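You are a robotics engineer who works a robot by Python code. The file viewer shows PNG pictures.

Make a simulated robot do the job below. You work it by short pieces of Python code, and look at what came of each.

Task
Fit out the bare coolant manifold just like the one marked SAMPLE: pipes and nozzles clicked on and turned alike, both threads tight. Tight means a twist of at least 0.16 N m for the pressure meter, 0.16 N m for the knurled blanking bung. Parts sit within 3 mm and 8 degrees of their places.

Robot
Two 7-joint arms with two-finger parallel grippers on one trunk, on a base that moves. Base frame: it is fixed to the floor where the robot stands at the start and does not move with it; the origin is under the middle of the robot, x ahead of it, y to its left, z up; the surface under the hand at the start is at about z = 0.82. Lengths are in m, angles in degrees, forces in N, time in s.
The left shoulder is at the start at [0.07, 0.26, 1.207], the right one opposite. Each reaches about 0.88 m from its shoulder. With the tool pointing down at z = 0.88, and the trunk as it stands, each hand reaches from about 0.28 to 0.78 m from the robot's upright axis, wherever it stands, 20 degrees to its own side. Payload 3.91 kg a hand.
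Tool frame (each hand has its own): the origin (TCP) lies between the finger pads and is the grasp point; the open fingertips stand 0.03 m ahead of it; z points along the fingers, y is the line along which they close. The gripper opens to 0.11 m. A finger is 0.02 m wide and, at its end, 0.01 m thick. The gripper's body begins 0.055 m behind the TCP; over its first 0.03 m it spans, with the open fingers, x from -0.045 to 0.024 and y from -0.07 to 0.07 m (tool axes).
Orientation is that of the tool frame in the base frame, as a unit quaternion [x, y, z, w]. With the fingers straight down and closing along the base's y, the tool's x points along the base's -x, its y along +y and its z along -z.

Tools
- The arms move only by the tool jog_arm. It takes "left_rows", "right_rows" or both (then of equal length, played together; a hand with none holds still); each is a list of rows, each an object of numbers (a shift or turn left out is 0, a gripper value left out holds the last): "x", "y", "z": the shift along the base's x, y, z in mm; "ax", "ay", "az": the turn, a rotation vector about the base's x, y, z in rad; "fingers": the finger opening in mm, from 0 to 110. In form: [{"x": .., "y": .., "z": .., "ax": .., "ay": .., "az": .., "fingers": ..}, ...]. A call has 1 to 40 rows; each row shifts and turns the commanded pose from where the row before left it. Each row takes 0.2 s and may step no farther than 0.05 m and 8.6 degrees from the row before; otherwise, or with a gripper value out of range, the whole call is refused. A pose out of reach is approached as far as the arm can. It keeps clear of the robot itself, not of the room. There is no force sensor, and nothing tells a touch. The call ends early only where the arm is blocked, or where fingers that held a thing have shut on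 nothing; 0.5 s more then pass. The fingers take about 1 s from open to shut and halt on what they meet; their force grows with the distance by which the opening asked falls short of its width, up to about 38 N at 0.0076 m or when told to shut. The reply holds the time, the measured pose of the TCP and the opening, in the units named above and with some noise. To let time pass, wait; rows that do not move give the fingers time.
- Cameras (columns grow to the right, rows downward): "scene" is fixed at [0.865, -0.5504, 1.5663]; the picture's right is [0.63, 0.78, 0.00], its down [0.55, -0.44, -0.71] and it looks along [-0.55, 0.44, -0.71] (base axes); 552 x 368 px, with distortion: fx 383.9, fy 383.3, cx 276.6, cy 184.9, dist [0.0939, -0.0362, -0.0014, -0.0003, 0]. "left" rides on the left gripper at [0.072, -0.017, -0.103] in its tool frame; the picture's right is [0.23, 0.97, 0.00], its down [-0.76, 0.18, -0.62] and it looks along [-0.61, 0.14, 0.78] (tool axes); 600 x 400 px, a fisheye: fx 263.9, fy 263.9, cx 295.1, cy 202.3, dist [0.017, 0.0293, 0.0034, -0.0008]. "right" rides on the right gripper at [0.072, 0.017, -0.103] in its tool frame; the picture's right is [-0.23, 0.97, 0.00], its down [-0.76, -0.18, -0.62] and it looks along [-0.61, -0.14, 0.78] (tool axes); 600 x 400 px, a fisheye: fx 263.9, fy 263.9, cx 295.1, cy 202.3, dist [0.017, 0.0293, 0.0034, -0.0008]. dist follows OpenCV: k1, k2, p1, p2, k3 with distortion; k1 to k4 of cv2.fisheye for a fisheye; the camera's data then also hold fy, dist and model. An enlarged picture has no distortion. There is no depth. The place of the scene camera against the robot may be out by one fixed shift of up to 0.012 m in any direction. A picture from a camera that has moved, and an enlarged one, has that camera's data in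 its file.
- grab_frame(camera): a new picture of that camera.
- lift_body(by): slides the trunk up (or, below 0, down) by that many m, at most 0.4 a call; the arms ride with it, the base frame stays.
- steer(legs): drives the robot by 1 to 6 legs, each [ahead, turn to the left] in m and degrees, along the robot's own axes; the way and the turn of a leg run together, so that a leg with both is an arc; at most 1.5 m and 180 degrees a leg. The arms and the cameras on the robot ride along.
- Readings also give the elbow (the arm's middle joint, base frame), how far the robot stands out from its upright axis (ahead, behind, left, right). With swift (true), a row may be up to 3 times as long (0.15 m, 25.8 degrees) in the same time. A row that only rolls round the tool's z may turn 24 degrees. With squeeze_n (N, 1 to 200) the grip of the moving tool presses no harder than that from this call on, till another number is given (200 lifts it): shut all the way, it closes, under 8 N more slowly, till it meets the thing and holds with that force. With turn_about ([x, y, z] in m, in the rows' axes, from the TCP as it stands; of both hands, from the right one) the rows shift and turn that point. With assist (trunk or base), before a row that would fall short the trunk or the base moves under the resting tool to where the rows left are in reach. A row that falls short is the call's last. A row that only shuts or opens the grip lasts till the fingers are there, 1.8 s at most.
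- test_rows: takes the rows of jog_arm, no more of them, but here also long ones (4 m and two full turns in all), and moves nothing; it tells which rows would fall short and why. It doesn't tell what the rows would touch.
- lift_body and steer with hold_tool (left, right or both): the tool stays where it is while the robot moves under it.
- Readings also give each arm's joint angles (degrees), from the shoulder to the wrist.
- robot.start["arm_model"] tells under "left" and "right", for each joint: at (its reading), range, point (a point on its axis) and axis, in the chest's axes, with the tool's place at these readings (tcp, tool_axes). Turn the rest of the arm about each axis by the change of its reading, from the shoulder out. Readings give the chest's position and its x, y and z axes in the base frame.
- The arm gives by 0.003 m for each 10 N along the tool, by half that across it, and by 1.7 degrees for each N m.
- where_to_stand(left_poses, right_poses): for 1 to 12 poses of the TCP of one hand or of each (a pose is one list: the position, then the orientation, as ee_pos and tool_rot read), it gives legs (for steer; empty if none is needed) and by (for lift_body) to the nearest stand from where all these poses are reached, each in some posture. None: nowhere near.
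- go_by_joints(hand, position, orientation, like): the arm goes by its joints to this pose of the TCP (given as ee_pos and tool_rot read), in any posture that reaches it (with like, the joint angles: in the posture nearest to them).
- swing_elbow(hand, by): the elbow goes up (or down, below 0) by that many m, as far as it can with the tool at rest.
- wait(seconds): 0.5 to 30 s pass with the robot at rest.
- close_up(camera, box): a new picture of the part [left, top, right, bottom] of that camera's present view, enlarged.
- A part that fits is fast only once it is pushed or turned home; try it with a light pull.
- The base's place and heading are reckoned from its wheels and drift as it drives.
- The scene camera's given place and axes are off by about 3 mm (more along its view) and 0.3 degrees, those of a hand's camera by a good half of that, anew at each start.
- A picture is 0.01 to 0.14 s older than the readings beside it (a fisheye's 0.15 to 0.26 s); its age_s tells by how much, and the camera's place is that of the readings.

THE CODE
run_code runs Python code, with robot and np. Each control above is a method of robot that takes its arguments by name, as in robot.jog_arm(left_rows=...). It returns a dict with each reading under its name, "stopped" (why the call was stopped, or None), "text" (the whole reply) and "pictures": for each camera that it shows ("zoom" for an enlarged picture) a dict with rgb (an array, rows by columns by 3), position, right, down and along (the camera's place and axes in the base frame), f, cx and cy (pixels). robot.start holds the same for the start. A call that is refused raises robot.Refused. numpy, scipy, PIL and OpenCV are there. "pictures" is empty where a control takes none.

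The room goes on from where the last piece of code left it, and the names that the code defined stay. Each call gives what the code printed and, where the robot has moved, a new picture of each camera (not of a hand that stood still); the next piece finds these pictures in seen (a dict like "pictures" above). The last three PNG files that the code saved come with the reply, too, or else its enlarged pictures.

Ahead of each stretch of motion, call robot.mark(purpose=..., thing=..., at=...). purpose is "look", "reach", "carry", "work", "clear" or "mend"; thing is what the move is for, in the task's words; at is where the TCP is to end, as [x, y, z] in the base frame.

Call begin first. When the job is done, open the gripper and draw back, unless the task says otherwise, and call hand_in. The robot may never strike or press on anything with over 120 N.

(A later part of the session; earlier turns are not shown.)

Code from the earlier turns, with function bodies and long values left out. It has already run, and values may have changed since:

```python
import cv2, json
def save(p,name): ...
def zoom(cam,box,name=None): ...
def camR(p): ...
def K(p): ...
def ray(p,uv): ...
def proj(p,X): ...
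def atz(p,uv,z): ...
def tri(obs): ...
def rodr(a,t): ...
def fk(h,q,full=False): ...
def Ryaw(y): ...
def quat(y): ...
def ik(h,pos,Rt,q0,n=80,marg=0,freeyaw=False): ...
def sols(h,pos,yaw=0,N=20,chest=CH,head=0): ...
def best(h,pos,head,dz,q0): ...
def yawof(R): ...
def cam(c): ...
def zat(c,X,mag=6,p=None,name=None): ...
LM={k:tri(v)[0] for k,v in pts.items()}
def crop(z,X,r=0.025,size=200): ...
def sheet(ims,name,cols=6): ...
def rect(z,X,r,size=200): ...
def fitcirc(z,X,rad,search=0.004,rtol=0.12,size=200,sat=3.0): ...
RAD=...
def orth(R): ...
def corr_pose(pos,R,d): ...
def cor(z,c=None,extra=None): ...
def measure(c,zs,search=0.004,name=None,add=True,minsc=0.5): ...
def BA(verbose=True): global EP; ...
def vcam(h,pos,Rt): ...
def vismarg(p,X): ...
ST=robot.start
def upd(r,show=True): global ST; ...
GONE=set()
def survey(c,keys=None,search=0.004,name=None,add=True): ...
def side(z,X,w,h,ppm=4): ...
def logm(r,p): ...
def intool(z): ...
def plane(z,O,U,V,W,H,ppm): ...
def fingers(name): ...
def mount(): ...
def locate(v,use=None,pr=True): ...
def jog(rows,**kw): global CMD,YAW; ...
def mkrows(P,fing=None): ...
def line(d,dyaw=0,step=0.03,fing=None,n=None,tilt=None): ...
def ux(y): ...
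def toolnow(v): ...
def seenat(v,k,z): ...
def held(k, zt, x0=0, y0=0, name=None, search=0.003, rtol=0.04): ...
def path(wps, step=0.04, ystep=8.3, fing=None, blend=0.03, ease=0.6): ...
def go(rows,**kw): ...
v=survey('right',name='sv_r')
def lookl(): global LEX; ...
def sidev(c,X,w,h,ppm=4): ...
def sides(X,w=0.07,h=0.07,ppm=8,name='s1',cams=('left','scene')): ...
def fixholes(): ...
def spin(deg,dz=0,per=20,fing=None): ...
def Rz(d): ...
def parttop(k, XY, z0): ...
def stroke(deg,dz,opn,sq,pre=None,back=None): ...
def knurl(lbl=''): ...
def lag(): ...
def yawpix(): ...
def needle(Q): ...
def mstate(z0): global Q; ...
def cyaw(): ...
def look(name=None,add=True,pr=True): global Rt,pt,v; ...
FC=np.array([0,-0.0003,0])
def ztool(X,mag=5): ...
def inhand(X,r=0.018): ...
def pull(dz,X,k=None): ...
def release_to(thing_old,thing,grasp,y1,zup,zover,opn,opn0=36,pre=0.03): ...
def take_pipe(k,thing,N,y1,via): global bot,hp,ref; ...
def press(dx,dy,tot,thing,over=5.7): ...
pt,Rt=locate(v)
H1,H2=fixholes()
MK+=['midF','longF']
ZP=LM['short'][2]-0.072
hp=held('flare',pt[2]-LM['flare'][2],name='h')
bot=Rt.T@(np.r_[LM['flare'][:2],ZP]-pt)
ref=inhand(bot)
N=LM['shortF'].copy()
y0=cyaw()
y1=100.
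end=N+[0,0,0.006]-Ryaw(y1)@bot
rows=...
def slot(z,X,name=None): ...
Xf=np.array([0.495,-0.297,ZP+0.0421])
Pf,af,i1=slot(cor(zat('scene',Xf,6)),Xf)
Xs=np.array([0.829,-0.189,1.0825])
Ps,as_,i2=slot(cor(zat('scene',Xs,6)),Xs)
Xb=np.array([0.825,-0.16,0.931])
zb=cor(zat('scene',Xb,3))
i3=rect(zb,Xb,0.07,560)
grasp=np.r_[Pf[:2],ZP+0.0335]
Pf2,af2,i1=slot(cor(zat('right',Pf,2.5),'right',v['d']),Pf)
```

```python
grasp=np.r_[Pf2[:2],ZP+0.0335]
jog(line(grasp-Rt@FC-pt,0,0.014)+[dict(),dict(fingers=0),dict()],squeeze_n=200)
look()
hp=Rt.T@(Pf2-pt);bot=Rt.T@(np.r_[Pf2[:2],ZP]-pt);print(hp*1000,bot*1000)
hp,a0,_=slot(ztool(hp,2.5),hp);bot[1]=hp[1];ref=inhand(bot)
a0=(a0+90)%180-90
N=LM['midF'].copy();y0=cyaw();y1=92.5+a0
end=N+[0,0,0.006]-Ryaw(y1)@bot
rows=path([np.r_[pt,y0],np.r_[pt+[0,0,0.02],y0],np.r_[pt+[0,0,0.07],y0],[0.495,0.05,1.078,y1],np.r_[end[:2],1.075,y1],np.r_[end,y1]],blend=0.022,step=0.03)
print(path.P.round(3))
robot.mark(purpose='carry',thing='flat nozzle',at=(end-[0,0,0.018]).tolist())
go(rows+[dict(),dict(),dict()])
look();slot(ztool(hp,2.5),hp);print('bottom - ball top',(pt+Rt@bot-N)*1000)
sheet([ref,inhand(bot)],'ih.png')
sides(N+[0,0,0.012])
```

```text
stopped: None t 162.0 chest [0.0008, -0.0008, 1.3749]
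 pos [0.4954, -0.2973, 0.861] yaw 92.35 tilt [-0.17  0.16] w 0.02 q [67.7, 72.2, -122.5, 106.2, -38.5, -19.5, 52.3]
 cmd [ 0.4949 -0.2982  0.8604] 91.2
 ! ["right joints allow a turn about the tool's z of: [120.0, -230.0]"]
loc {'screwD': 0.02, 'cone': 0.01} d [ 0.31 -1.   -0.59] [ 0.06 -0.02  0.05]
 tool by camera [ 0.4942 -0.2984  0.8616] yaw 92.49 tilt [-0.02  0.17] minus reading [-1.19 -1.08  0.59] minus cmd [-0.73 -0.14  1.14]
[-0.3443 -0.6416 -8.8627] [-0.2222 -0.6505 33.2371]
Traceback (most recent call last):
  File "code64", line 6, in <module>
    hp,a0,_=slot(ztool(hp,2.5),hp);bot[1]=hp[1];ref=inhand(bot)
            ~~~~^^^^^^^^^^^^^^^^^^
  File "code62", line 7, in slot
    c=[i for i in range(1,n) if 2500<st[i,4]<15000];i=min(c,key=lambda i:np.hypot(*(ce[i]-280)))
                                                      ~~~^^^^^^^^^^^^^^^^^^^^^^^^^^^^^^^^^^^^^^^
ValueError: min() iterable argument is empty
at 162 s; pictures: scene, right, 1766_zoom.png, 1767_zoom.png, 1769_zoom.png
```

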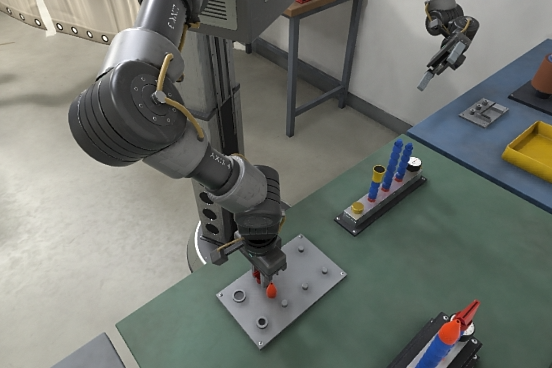

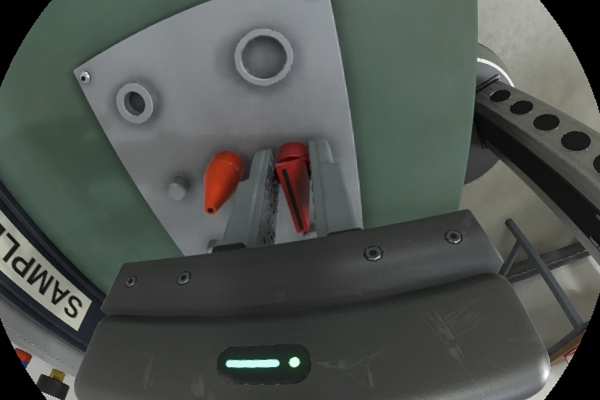

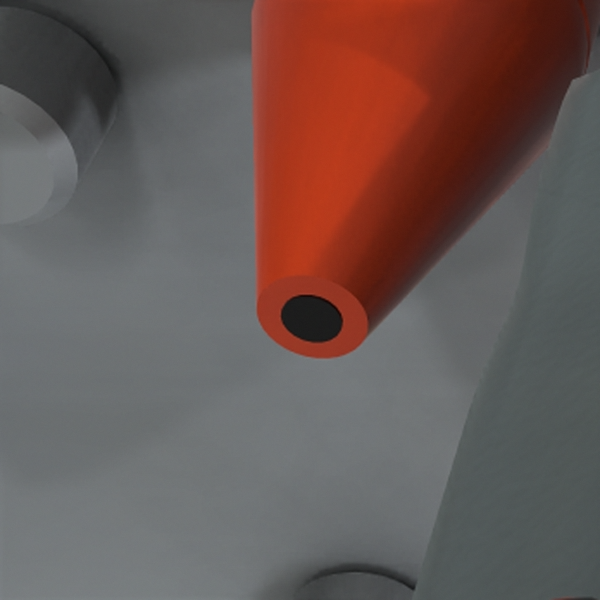

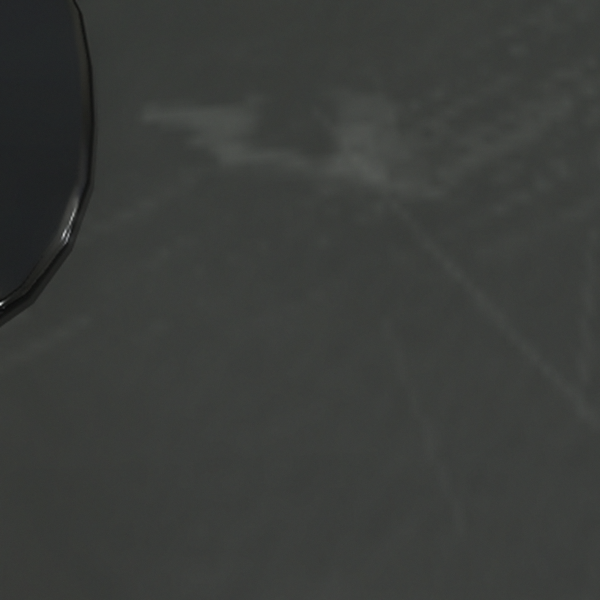

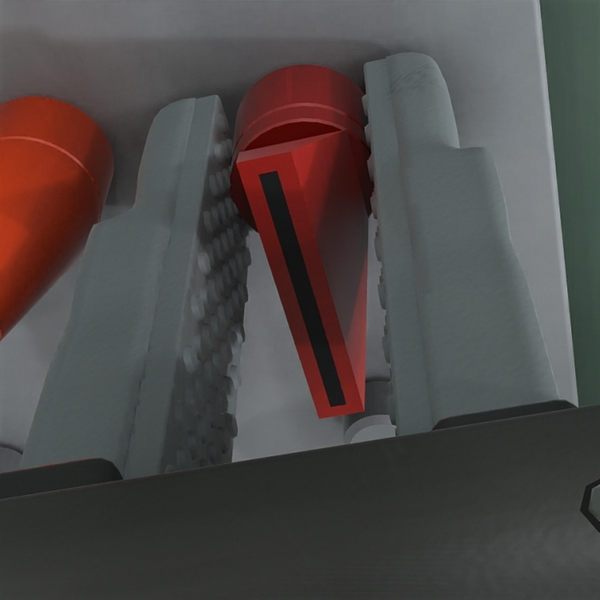

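```python
def slot(z,X,name=None):
    im=rect(z,X,0.028,560);f=cv2.GaussianBlur(im,(0,0),1).astype(float)
    red=((f[...,0]>1.5*f[...,1])&(f[...,0]>1.5*f[...,2])&(f[...,0]>35)).astype(np.uint8)
    n,lab,st,ce=cv2.connectedComponentsWithStats(1-red)
    c=[i for i in range(1,n) if 2500<st[i,4]<15000]
    if not c: print('no slot found');return X,np.nan,im
    i=min(c,key=lambda i:np.hypot(*(ce[i]-280)))
    yy,xx=np.nonzero(lab==i);x=(xx-279.5)*1e-4;y=(279.5-yy)*1e-4
    u=np.linalg.svd(np.c_[x-x.mean(),y-y.mean()],full_matrices=False)[2][0]
    a=np.degrees(np.arctan2(u[1],u[0]))%180;P=np.array(X)+[x.mean(),y.mean(),0];l=np.ptp(np.c_[x,y]@u)
    print('slot',P*1000,'angle %.2f length %.1f'%(a,l*1000));return P,a,im
h2,a0,i1=slot(ztool(hp,2.5),hp);ref=inhand(bot)
sheet([i1,cv2.resize(ref,(560,560))],'slots.png')
```

```text
slot [-0.3278 -0.0422 -8.8627] angle 0.01 length 35.6
at 162 s; pictures: slots.png
```

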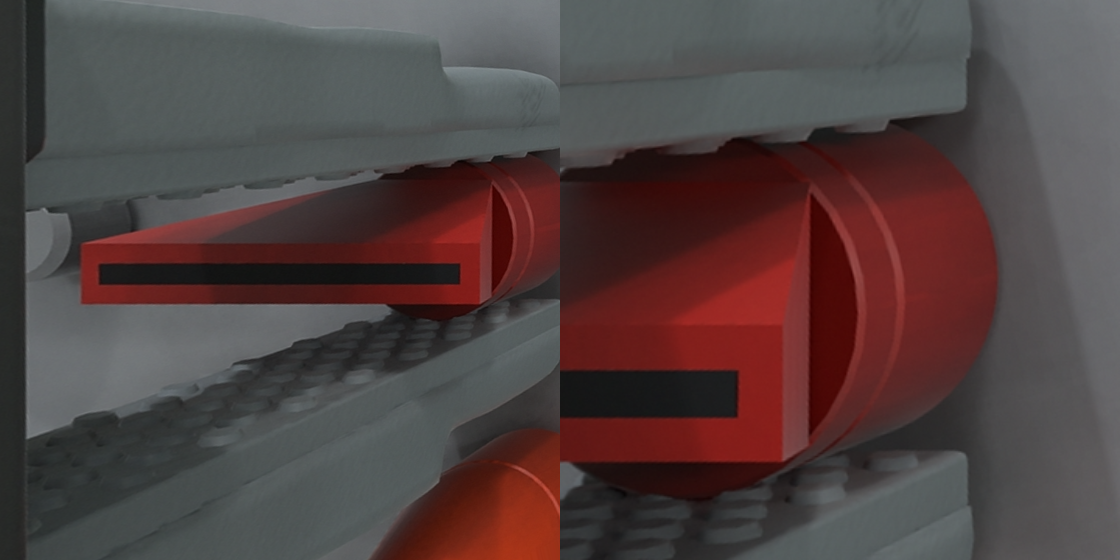

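```python
hp=h2;bot[1]=-0.0003;ref=inhand(bot)
N=LM['midF'].copy();y0=cyaw();y1=92.5
end=N+[0,0,0.006]-Ryaw(y1)@bot
rows=path([np.r_[pt,y0],np.r_[pt+[0,0,0.02],y0],np.r_[pt+[0,0,0.07],y0],[0.495,0.05,1.078,y1],np.r_[end[:2],1.075,y1],np.r_[end,y1]],blend=0.022,step=0.03)
print(path.P.round(3))
robot.mark(purpose='carry',thing='flat nozzle',at=(end-[0,0,0.018]).tolist())
go(rows+[dict(),dict(),dict()])
look();slot(ztool(hp,2.5),hp);print('bottom - ball top',(pt+Rt@bot-N)*1000)
sheet([ref,inhand(bot)],'ih.png')
sides(N+[0,0,0.012])
```

```text
[[ 0.494 -0.298  0.862 92.491]
 [ 0.494 -0.298  0.875 92.491]
 [ 0.494 -0.298  0.9   92.491]
 [ 0.494 -0.293  0.928 92.491]
 [ 0.494 -0.269  0.944 92.492]
 [ 0.494 -0.242  0.955 92.493]
 [ 0.494 -0.215  0.966 92.493]
 [ 0.494 -0.188  0.978 92.494]
 [ 0.495 -0.161  0.989 92.495]
 [ 0.495 -0.134  1.001 92.495]
 [ 0.495 -0.107  1.012 92.496]
 [ 0.495 -0.08   1.023 92.497]
 [ 0.495 -0.053  1.035 92.497]
 [ 0.495 -0.026  1.046 92.498]
 [ 0.495  0.001  1.057 92.499]
 [ 0.495  0.028  1.069 92.499]
 [ 0.495  0.056  1.077 92.5  ]
 [ 0.494  0.085  1.077 92.5  ]
 [ 0.494  0.114  1.076 92.5  ]
 [ 0.493  0.143  1.074 92.5  ]
 [ 0.493  0.157  1.051 92.5  ]
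 [ 0.493  0.157  1.03  92.5  ]
 [ 0.493  0.157  1.022 92.5  ]]
stopped: None t 167.2 chest [0.0009, -0.0007, 1.3748]
 pos [0.4955, 0.1579, 1.0209] yaw 92.35 tilt [-0.17  0.16] w 0.02 q [93.2, 10.1, -114.7, 93.2, -65.6, 1.9, 108.5]
 cmd [0.4933 0.1568 1.0205] 91.2
 ! ["right joints allow a turn about the tool's z of: [70.0, -290.0]"]
loc {'longF': 0.02} d [ 1.03 -0.89 -0.31] [0.04 0.04 0.02]
 tool by camera [0.4932 0.1572 1.0204] yaw 92.47 tilt [-0.2   0.14] minus reading [-2.25 -0.72 -0.53] minus cmd [-0.06  0.33 -0.11]
slot [-0.5404 -0.0516 -8.8627] angle 0.02 length 35.6
bottom - ball top [0.5483 0.5498 4.7526]
at 167 s; pictures: scene, right, ih.png, s1.png
```

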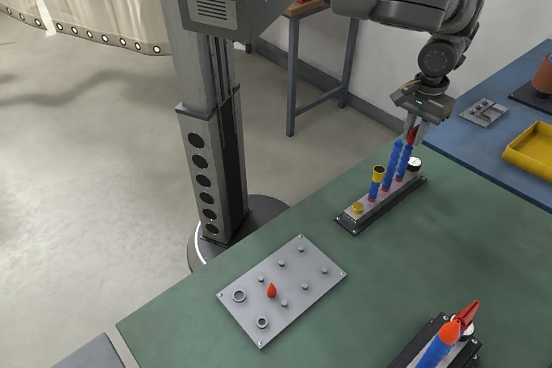

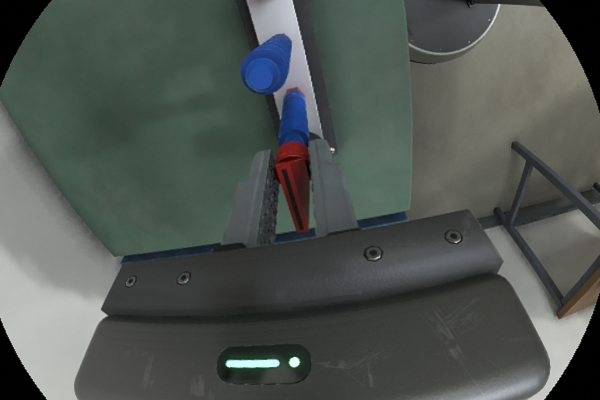

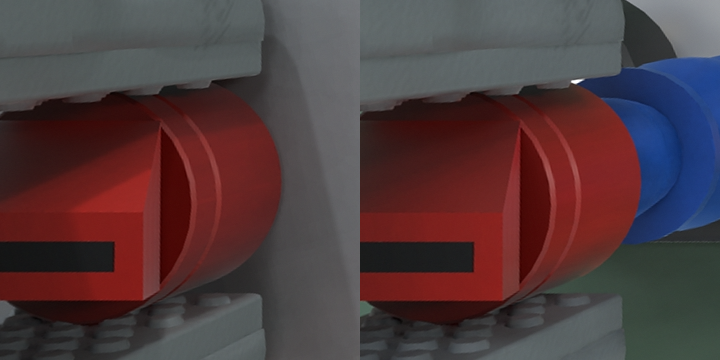

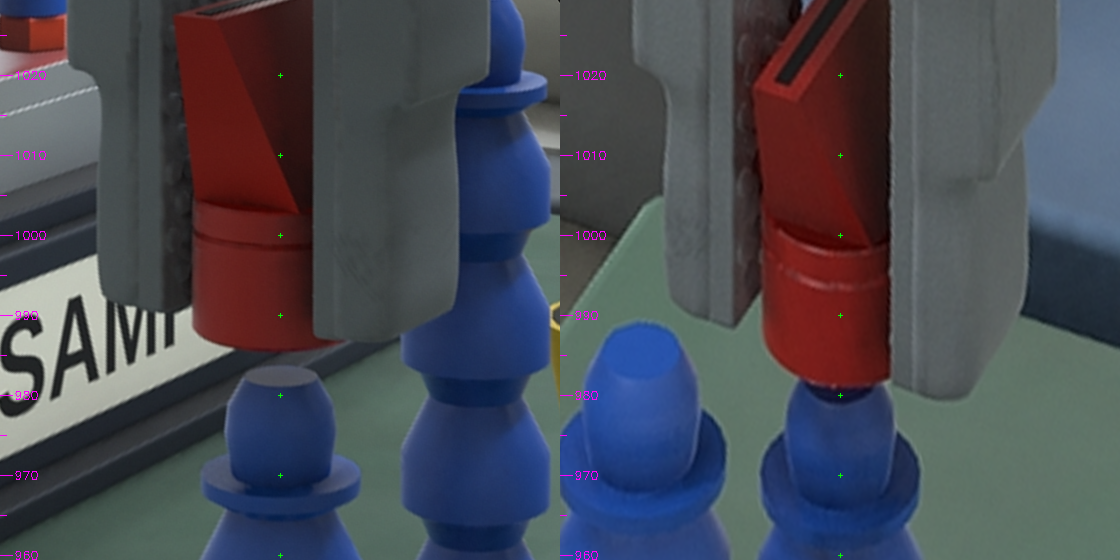

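```python
z0=ST['right_ee_pos'][2]
press(-0.45,-0.5,18.0,'flat nozzle')
slot(ztool(hp,2.5),hp);print('bottom - ball top',(pt+Rt@bot-N)*1000,'went down',z0-ST['right_ee_pos'][2])
sides(N+[0,0,0.005])
if (pt+Rt@bot-N)[2]<-0.0108: pull(8.0,N+[0,0,-0.003])
```

```text
stopped: None t 169.3 chest [-0.0014, 0.0001, 1.3737]
 pos [0.4942, 0.1582, 1.0024] yaw 92.43 tilt [0.08 0.24] w 0.02 q [91.1, 9.8, -115.4, 91.5, -64.7, 0.5, 107.2]
 cmd [0.4929 0.1563 0.9968] 91.2
 ! ["right joints allow a turn about the tool's z of: [70.0, -290.0]"]
loc {'longF': 0.01} d [-0.52  0.13 -0.03] [-0.   -0.02 -0.01]
 tool by camera [0.4927 0.1568 1.0027] yaw 92.56 tilt [-0.01  0.22] minus reading [-1.51 -1.42  0.33] minus cmd [-0.17  0.43  5.95]
slot [-0.646  -0.0579 -8.8627] angle 0.04 length 35.7
bottom - ball top [  0.0998   0.1918 -12.8923] went down 0.01849999999999996
stopped: None t 170.6 chest [0.0006, 0.0006, 1.3736]
 pos [0.4944, 0.1582, 1.0025] yaw 92.43 tilt [-0.16 -0.  ] w 0.02 q [91.1, 9.8, -115.2, 91.7, -64.9, 0.5, 107.4]
 cmd [0.4929 0.1563 1.0048] 91.2
 ! ["right joints allow a turn about the tool's z of: [70.0, -290.0]"]
loc {'longF': 0.01} d [ 0.3  -0.35 -0.11] [0.01 0.01 0.01]
 tool by camera [0.4927 0.1565 1.0036] yaw 92.58 tilt [-0.2   0.04] minus reading [-1.67 -1.69  1.12] minus cmd [-0.13  0.16 -1.16]
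hand rose 0.89 mm
at 171 s; pictures: scene, right, s1.png, pull.png
```

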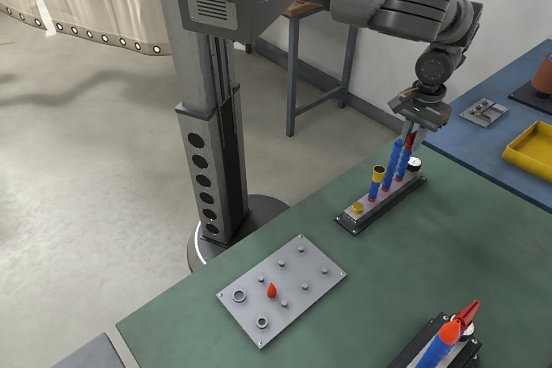

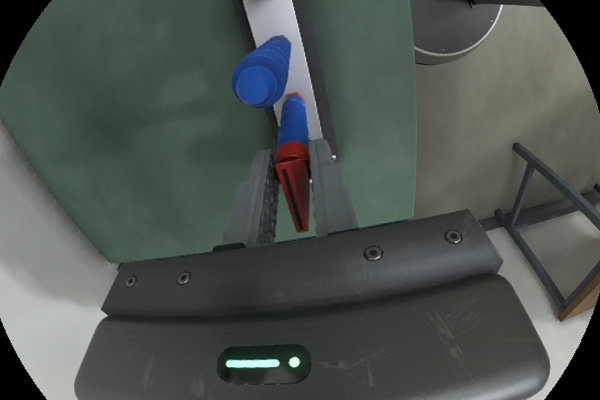

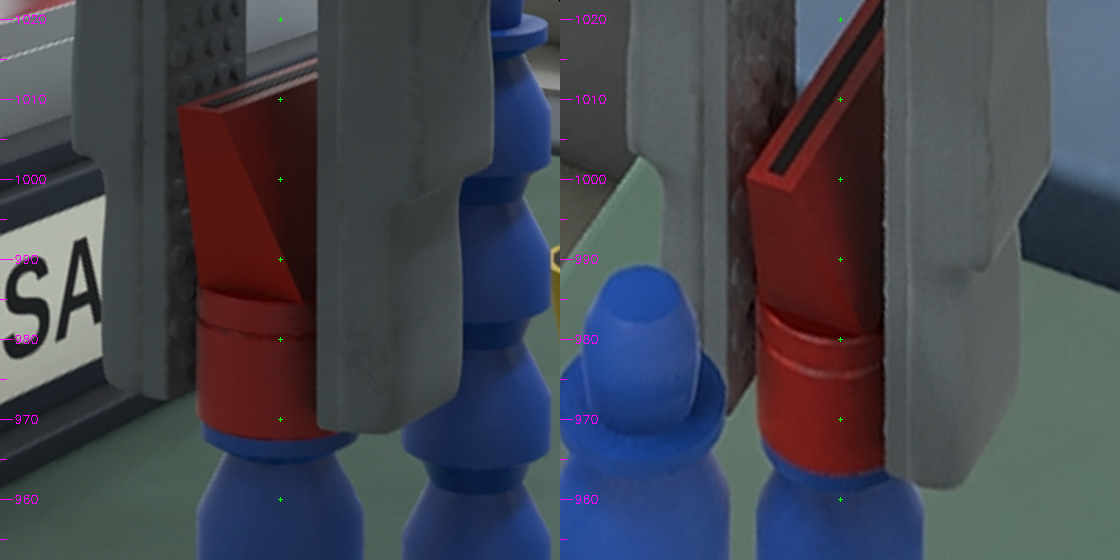

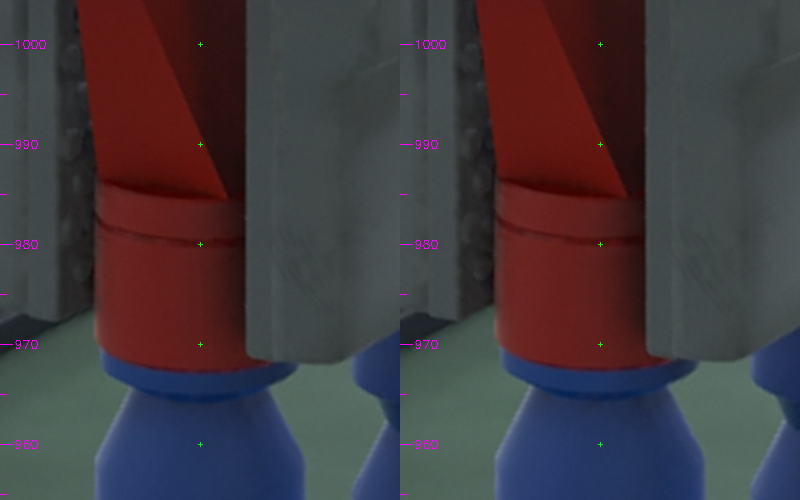

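```python
GONE.add('midF')
grasp=np.r_[LM['cone'][:2],ZP+0.0335]
release_to('flat nozzle','cone nozzle',grasp,100.,1.085,0.945,34,opn0=34,pre=0.026)
assert 'cone' in v['obs'] and np.linalg.norm(seenat(v,'cone',LM['cone'][2])-LM['cone'])<0.0005
jog(line(grasp-Rt@FC-pt,0,0.014)+[dict(),dict(fingers=0),dict()],squeeze_n=200)
GONE.add('cone');look()
assert ST['right_gripper_width']>0.015
hp=held('cone',pt[2]-LM['cone'][2]);bot=Rt.T@(np.r_[LM['cone'][:2],ZP]-pt);print(bot*1000);bot[1]=-0.0003;ref=inhand(bot)
N=LM['longF'].copy();y0=cyaw();y1=100.
end=N+[0,0,0.006]-Ryaw(y1)@bot
rows=path([np.r_[pt,y0],np.r_[pt+[0,0,0.02],y0],np.r_[pt+[0,0,0.05],y0],np.r_[end+[0,0,0.028],y1],np.r_[end,y1]],blend=0.022,step=0.03)
print(path.P.round(3))
robot.mark(purpose='carry',thing='cone nozzle',at=(end-[0,0,0.018]).tolist())
go(rows+[dict(),dict(),dict()])
look();held('cone',hp[2]);print('bottom - ball top',(pt+Rt@bot-N)*1000)
sheet([ref,inhand(bot)],'ih.png')
sides(N+[0,0,0.012])
```

```text
[[  0.493   0.157   1.004  92.579]
 [  0.493   0.157   1.021  92.579]
 [  0.493   0.157   1.055  92.579]
 [  0.494   0.138   1.079  92.881]
 [  0.498   0.1     1.068  93.491]
 [  0.501   0.063   1.056  94.1  ]
 [  0.505   0.025   1.045  94.71 ]
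 [  0.508  -0.012   1.033  95.319]
 [  0.512  -0.05    1.022  95.929]
 [  0.515  -0.087   1.01   96.538]
 [  0.519  -0.125   0.999  97.148]
 [  0.522  -0.162   0.987  97.757]
 [  0.526  -0.2     0.976  98.367]
 [  0.529  -0.237   0.964  98.976]
 [  0.533  -0.275   0.953  99.585]
 [  0.535  -0.3     0.927  99.998]
 [  0.535  -0.3     0.9   100.   ]
 [  0.535  -0.3     0.888 100.   ]]
stopped: None t 171.4 chest [0.0002, 0.0004, 1.3737]
 pos [0.4954, 0.1577, 1.0061] yaw 92.43 tilt [-0.08  0.08] w 0.034 q [91.4, 9.9, -115.1, 91.9, -65.0, 0.7, 107.5]
 cmd [0.4929 0.1563 1.0048] 91.2
 ! ["right joints allow a turn about the tool's z of: [70.0, -290.0]"]
stopped: None t 175.6 chest [0.0005, 0.0004, 1.3738]
 pos [0.537, -0.2999, 0.8885] yaw 99.66 tilt [-0.07 -0.09] w 0.034 q [75.1, 72.7, -122.8, 103.2, -44.4, -13.8, 44.3]
 cmd [ 0.535  -0.3006  0.889 ] 98.6
 ! ["right joints allow a turn about the tool's z of: [130.0, -220.0]"]
loc {'screwA': 0.01, 'screwD': 0.01, 'cone': 0.04} d [ 0.95 -0.19 -0.39] [ 0.02  0.05 -0.05]
 tool by camera [ 0.5344 -0.3008  0.8899] yaw 99.88 tilt [-0.15  0.01] minus reading [-2.56 -0.95  1.43] minus cmd [-0.58 -0.23  0.92]
[ 0.452   0.3931 -2.0793]
stopped: None t 177.2 chest [0.0003, 0.0002, 1.3738]
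 pos [0.5359, -0.3001, 0.8617] yaw 99.66 tilt [-0.07 -0.09] w 0.0196 q [70.7, 69.8, -123.0, 99.1, -39.8, -13.5, 43.3]
 cmd [ 0.5352 -0.3003  0.8609] 98.6
 ! ["right joints allow a turn about the tool's z of: [130.0, -220.0]"]
loc {'screwA': 0.01, 'screwD': 0.01} d [ 0.56  0.45 -0.28] [-0.01  0.03  0.01]
 tool by camera [ 0.535  -0.3002  0.8623] yaw 99.83 tilt [-0.23  0.18] minus reading [-0.93 -0.1   0.56] minus cmd [-0.21  0.08  1.33]
held cone [ 0.09 -0.37 -8.17] r 1.69 sc 0.90 by size [  1.49  -0.02 -10.  ]
[ 0.3686  0.0041 33.9121]
[[  0.535  -0.3     0.862  99.832]
 [  0.535  -0.3     0.875  99.832]
 [  0.535  -0.3     0.9    99.832]
 [  0.533  -0.281   0.921  99.84 ]
 [  0.53   -0.254   0.933  99.851]
 [  0.528  -0.228   0.944  99.863]
 [  0.525  -0.201   0.956  99.874]
 [  0.522  -0.174   0.968  99.885]
 [  0.52   -0.148   0.98   99.896]
 [  0.517  -0.121   0.992  99.907]
 [  0.514  -0.094   1.003  99.918]
 [  0.512  -0.068   1.015  99.929]
 [  0.509  -0.041   1.027  99.94 ]
 [  0.507  -0.014   1.039  99.951]
 [  0.504   0.012   1.05   99.962]
 [  0.501   0.039   1.062  99.974]
 [  0.499   0.066   1.074  99.985]
 [  0.496   0.093   1.085  99.996]
 [  0.495   0.102   1.071 100.   ]
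 [  0.495   0.102   1.062 100.   ]]
stopped: None t 181.7 chest [0.0014, 0.0009, 1.3737]
 pos [0.4968, 0.1045, 1.0616] yaw 99.66 tilt [-0.07 -0.09] w 0.0196 q [98.2, 18.6, -113.1, 106.0, -68.1, 2.0, 104.5]
 cmd [0.4951 0.1023 1.061 ] 98.8
 ! ["right joints allow a turn about the tool's z of: [70.0, -280.0]"]
loc {'flareF': 0.01} d [ 0.33 -0.61 -0.39] [0.06 0.02 0.02]
 tool by camera [0.4948 0.1033 1.0615] yaw 99.83 tilt [-0.16  0.1 ] minus reading [-2.02 -1.25 -0.12] minus cmd [-0.32  0.97  0.53]
held cone [ 0.06 -0.37 -8.17] r 1.69 sc 0.89 by size [  1.5   -0.01 -10.05]
bottom - ball top [-0.2093  0.9457  5.196 ]
at 182 s; pictures: scene, right, sv_r.png, ih.png, s1.png
```

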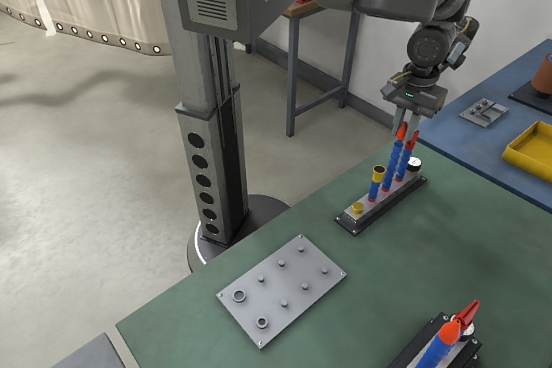

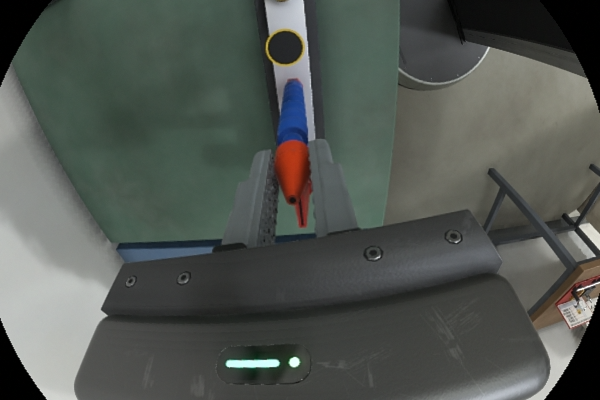

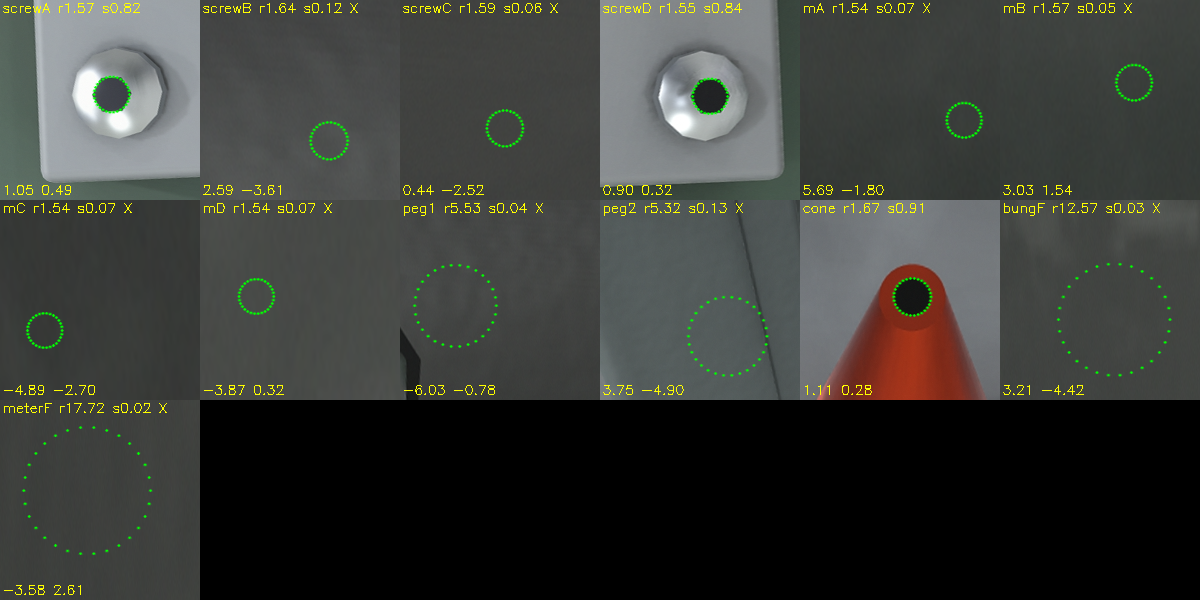

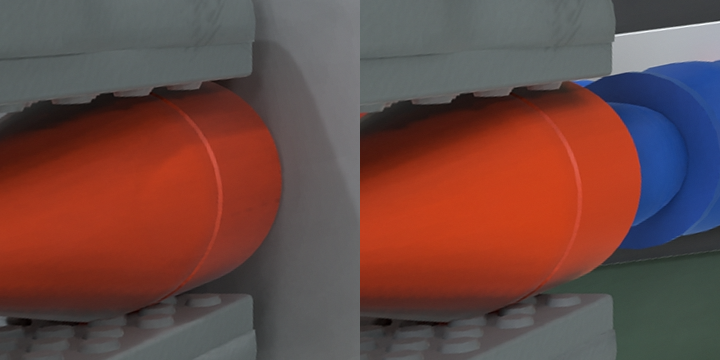

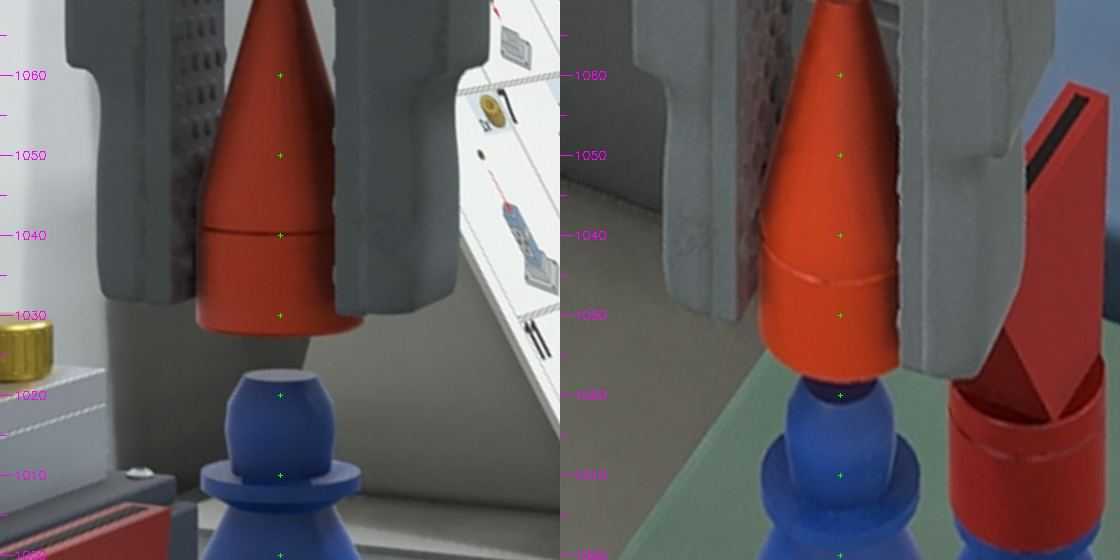

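```python
z0=ST['right_ee_pos'][2]
press(0.2,-0.6,18.3,'cone nozzle')
held('cone',hp[2]);print('bottom - ball top',(pt+Rt@bot-N)*1000,'went down',z0-ST['right_ee_pos'][2])
sides(N+[0,0,0.005])
if (pt+Rt@bot-N)[2]<-0.0112: pull(8.0,N+[0,0,-0.003],'cone')
```

```text
stopped: None t 183.8 chest [-0.0009, -0.0015, 1.3743]
 pos [0.4954, 0.1027, 1.0427] yaw 99.66 tilt [0.16 0.01] w 0.0196 q [96.0, 18.4, -113.8, 104.5, -67.4, 0.1, 103.4]
 cmd [0.4953 0.1017 1.037 ] 98.8
 ! ["right joints allow a turn about the tool's z of: [70.0, -280.0]"]
loc {'flareF': 0.02} d [ 0.21 -1.08 -0.68] [0.09 0.01 0.01]
 tool by camera [0.495  0.1026 1.043 ] yaw 99.81 tilt [-0. -0.] minus reading [-0.43 -0.09  0.3 ] minus cmd [-0.34  0.93  6.05]
held cone [ 0.06 -0.37 -8.17] r 1.69 sc 0.89 by size [  1.48  -0.02 -10.03]
bottom - ball top [  0.0692   0.2498 -13.2846] went down 0.01890000000000014
stopped: None t 185.1 chest [0.0011, -0.0002, 1.3738]
 pos [0.4957, 0.1026, 1.0427] yaw 99.82 tilt [-0.25  0.06] w 0.0196 q [96.0, 18.5, -113.7, 104.8, -67.5, 0.2, 103.5]
 cmd [0.4953 0.1017 1.045 ] 98.8
 ! ["right joints allow a turn about the tool's z of: [70.0, -280.0]"]
loc {'flareF': 0.01} d [-0.23 -0.31 -0.2 ] [ 0.03 -0.01 -0.01]
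 tool by camera [0.4952 0.1023 1.0445] yaw 99.83 tilt [-0.16 -0.03] minus reading [-0.54 -0.26  1.77] minus cmd [-0.15  0.66 -0.49]
hand rose 1.47 mm
held cone [ 0.06 -0.36 -8.17] r 1.69 sc 0.89 by size [  1.48  -0.   -10.04]
at 185 s; pictures: scene, right, s1.png, pull.png
```

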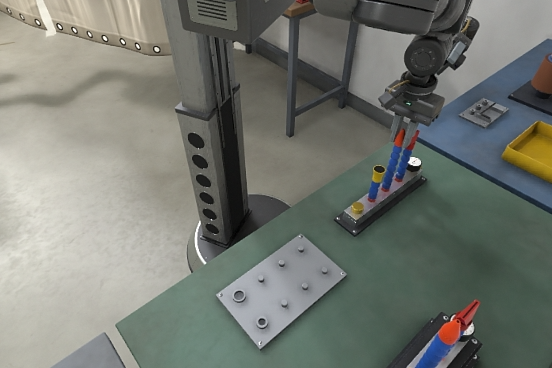

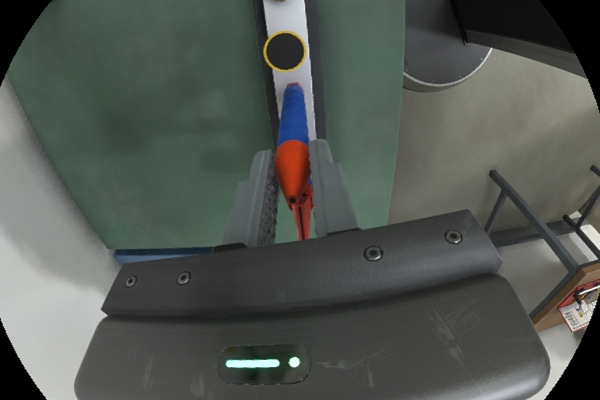

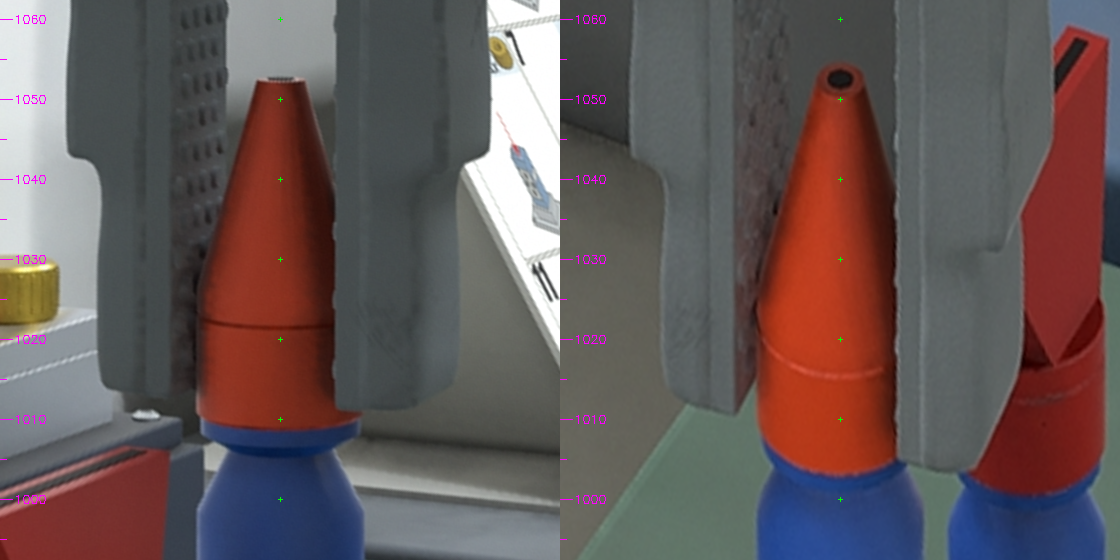

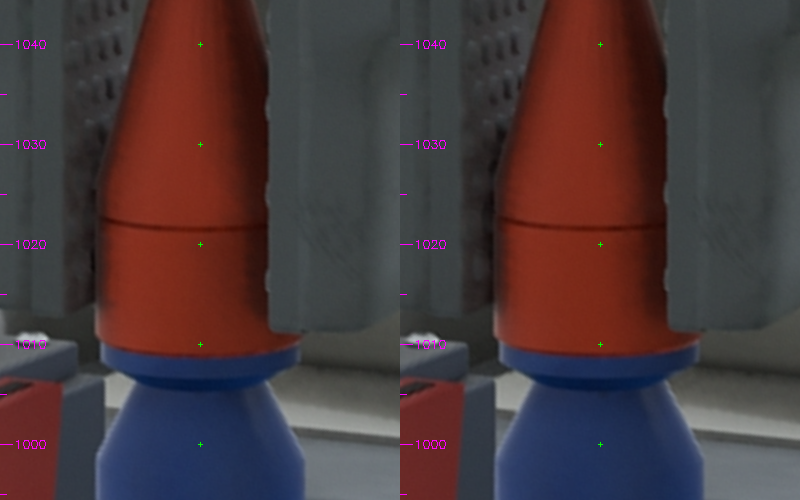

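```python
y0=cyaw();end=np.array([0.52,-0.12,1.12])
rows=path([np.r_[pt,y0],np.r_[pt[:2],1.115,y0],np.r_[end,y0]],blend=0.02)
for r_ in rows[2:]: r_['fingers']=80
robot.mark(purpose='clear',thing='cone nozzle',at=end.tolist())
go([dict(fingers=42)]+rows+[dict(),dict()])
lookl()
a=sidev('left',np.r_[LM['n2'][:2],0.945],0.2,0.26,3)[0]
b=sidev('left',[0.8305,-0.2437,1.015],0.2,0.26,3)[0]
sheet([a,b],'cmp.png')
Xf=LM['n3']+[0,0,0.1302];P_,a_,i1=slot(cor(zat('scene',Xf,6)),Xf);print('flat off',(P_-Xf)*1000)
LM['coneF']=LM['n2']+[0,0,0.1702];RAD['coneF']=0.00166
vs=survey('scene',['flareF','coneF','bungF','meterF','mA','mB'],name='sv_s',add=False)
Xs=np.array([0.8304,-0.2437,1.1225]);print('sample cone',fitcirc(cor(zat('scene',Xs,6)),Xs,0.00166)[:3])
```

```text
stopped: None t 188.2 chest [0.0007, -0.0001, 1.374]
 pos [0.5221, -0.1184, 1.1213] yaw 99.66 tilt [-0.16 -0.01] w 0.0799 q [113.8, 53.6, -121.6, 129.6, -72.0, 3.3, 91.0]
 cmd [ 0.5201 -0.1207  1.1205] 98.8
 ! ["right joints allow a turn about the tool's z of: [80.0, -260.0]"]
slot [ 492.6442  156.7398 1012.4813] angle 92.47 length 34.6
flat off [-0.2296 -0.2056  0.    ]
sample cone (array([ 0.8304, -0.2436,  1.1225]), np.float64(0.001670759649349561), np.float32(0.94764125))
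at 188 s; pictures: scene, right, cmp.png, sv_s.png
```

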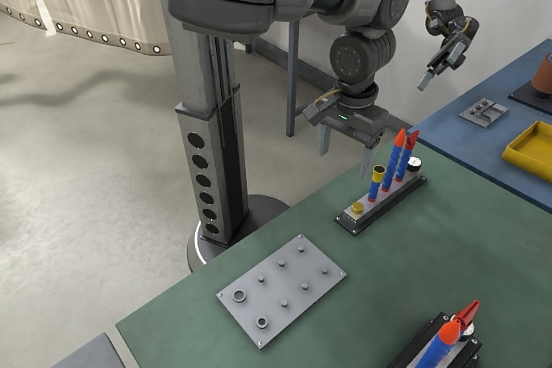

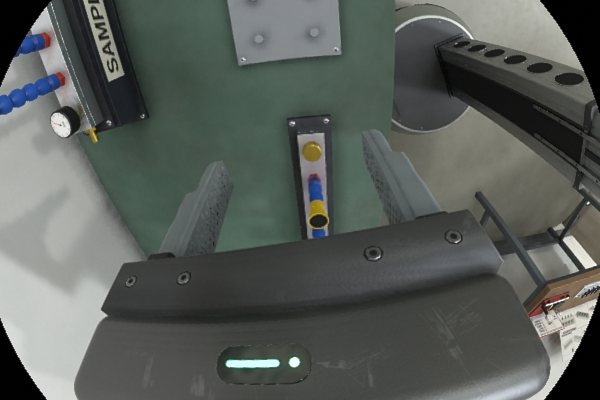

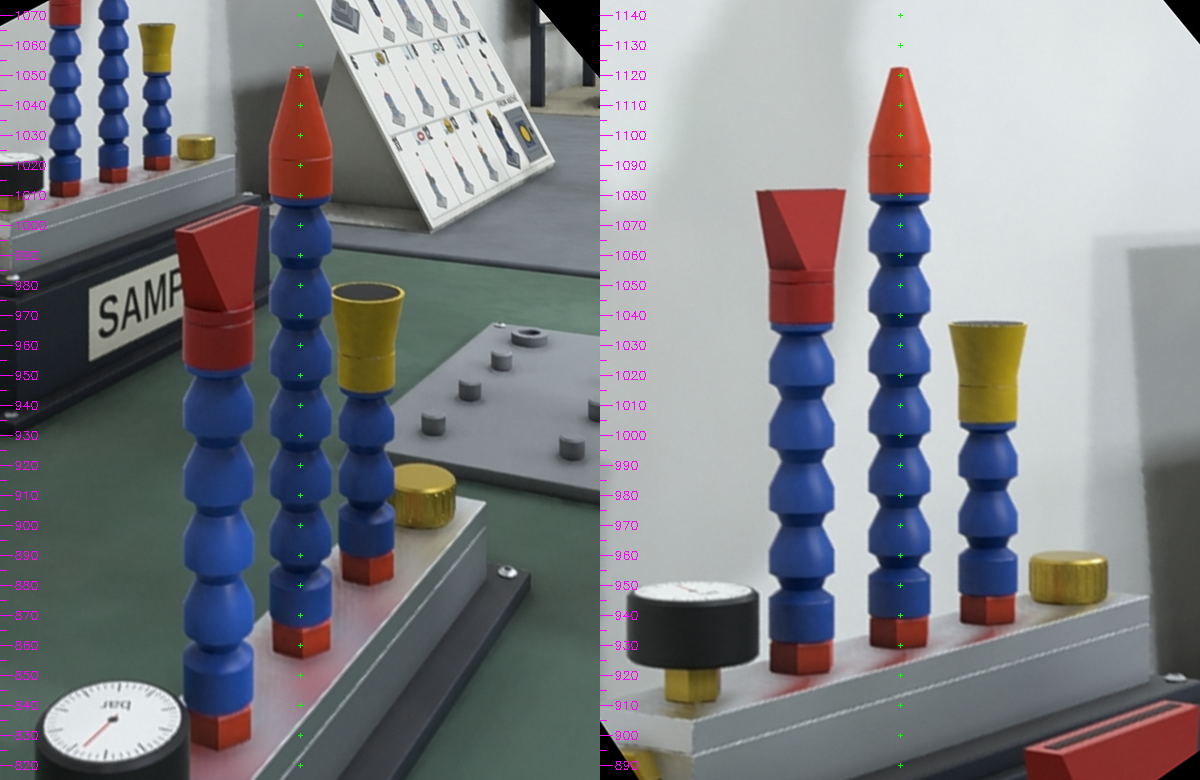

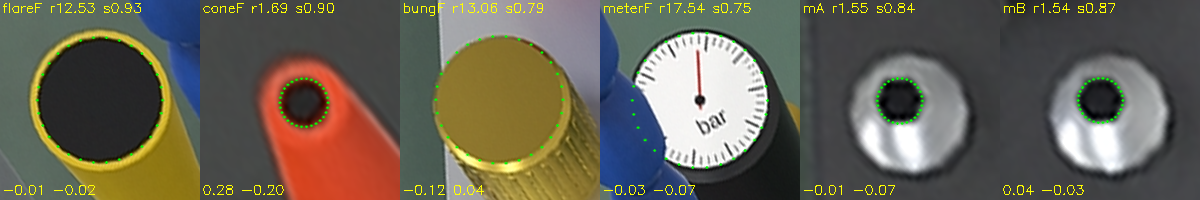

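```python
off=np.array([0.8304,-0.2436,1.1225])-LM['coneF'];print(off)
ims=[sidev('left',X+[0,0,0.018],0.055,0.06,6)[0] for X in (H2,H2+off,H1,H1+off)]
sheet(ims,'cmp2.png',4)
look(add=False)
for k in ('meterF',):
    X=LM[k]+off;print('sample',k,(fitcirc(cor(zat('right',X,5),'right',v['d']),X,RAD[k],rtol=0.03)[0]-X)*1000)
```

```text
[ 0.3351 -0.3457  0.07  ]
loc {'screwB': 0.03, 'screwC': 0.03, 'mA': 0.04, 'mB': 0.06, 'peg1': 0.08, 'bungF': 0.3, 'flareF': 0.04} d [ 0.27 -0.84  1.01] [ 0.03 -0.11  0.02]
 tool by camera [ 0.5207 -0.1197  1.1211] yaw 99.84 tilt [-0.26 -0.01] minus reading [-1.41 -1.26 -0.2 ] minus cmd [0.55 1.   0.62]
sample meterF [-0.4666  0.4826  0.    ]
at 188 s; pictures: cmp2.png
```

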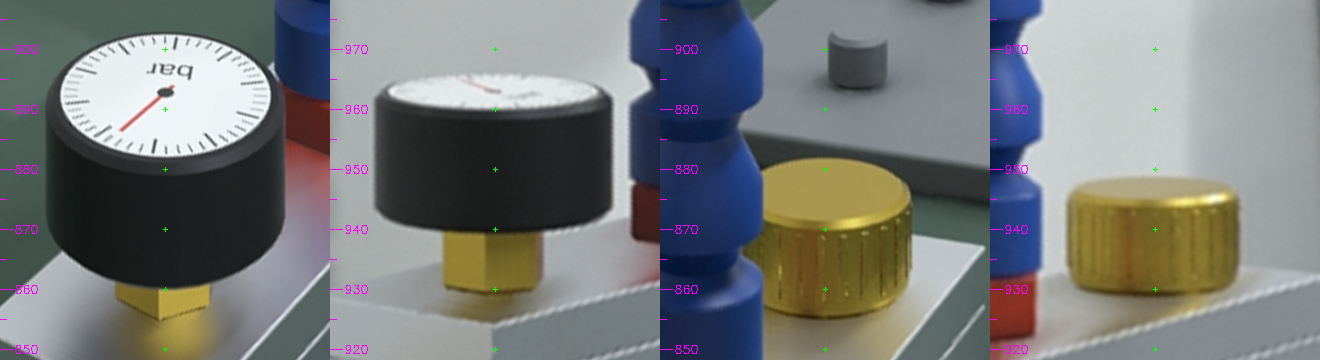

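Request:
hand_in()

```text
Handed in.
```

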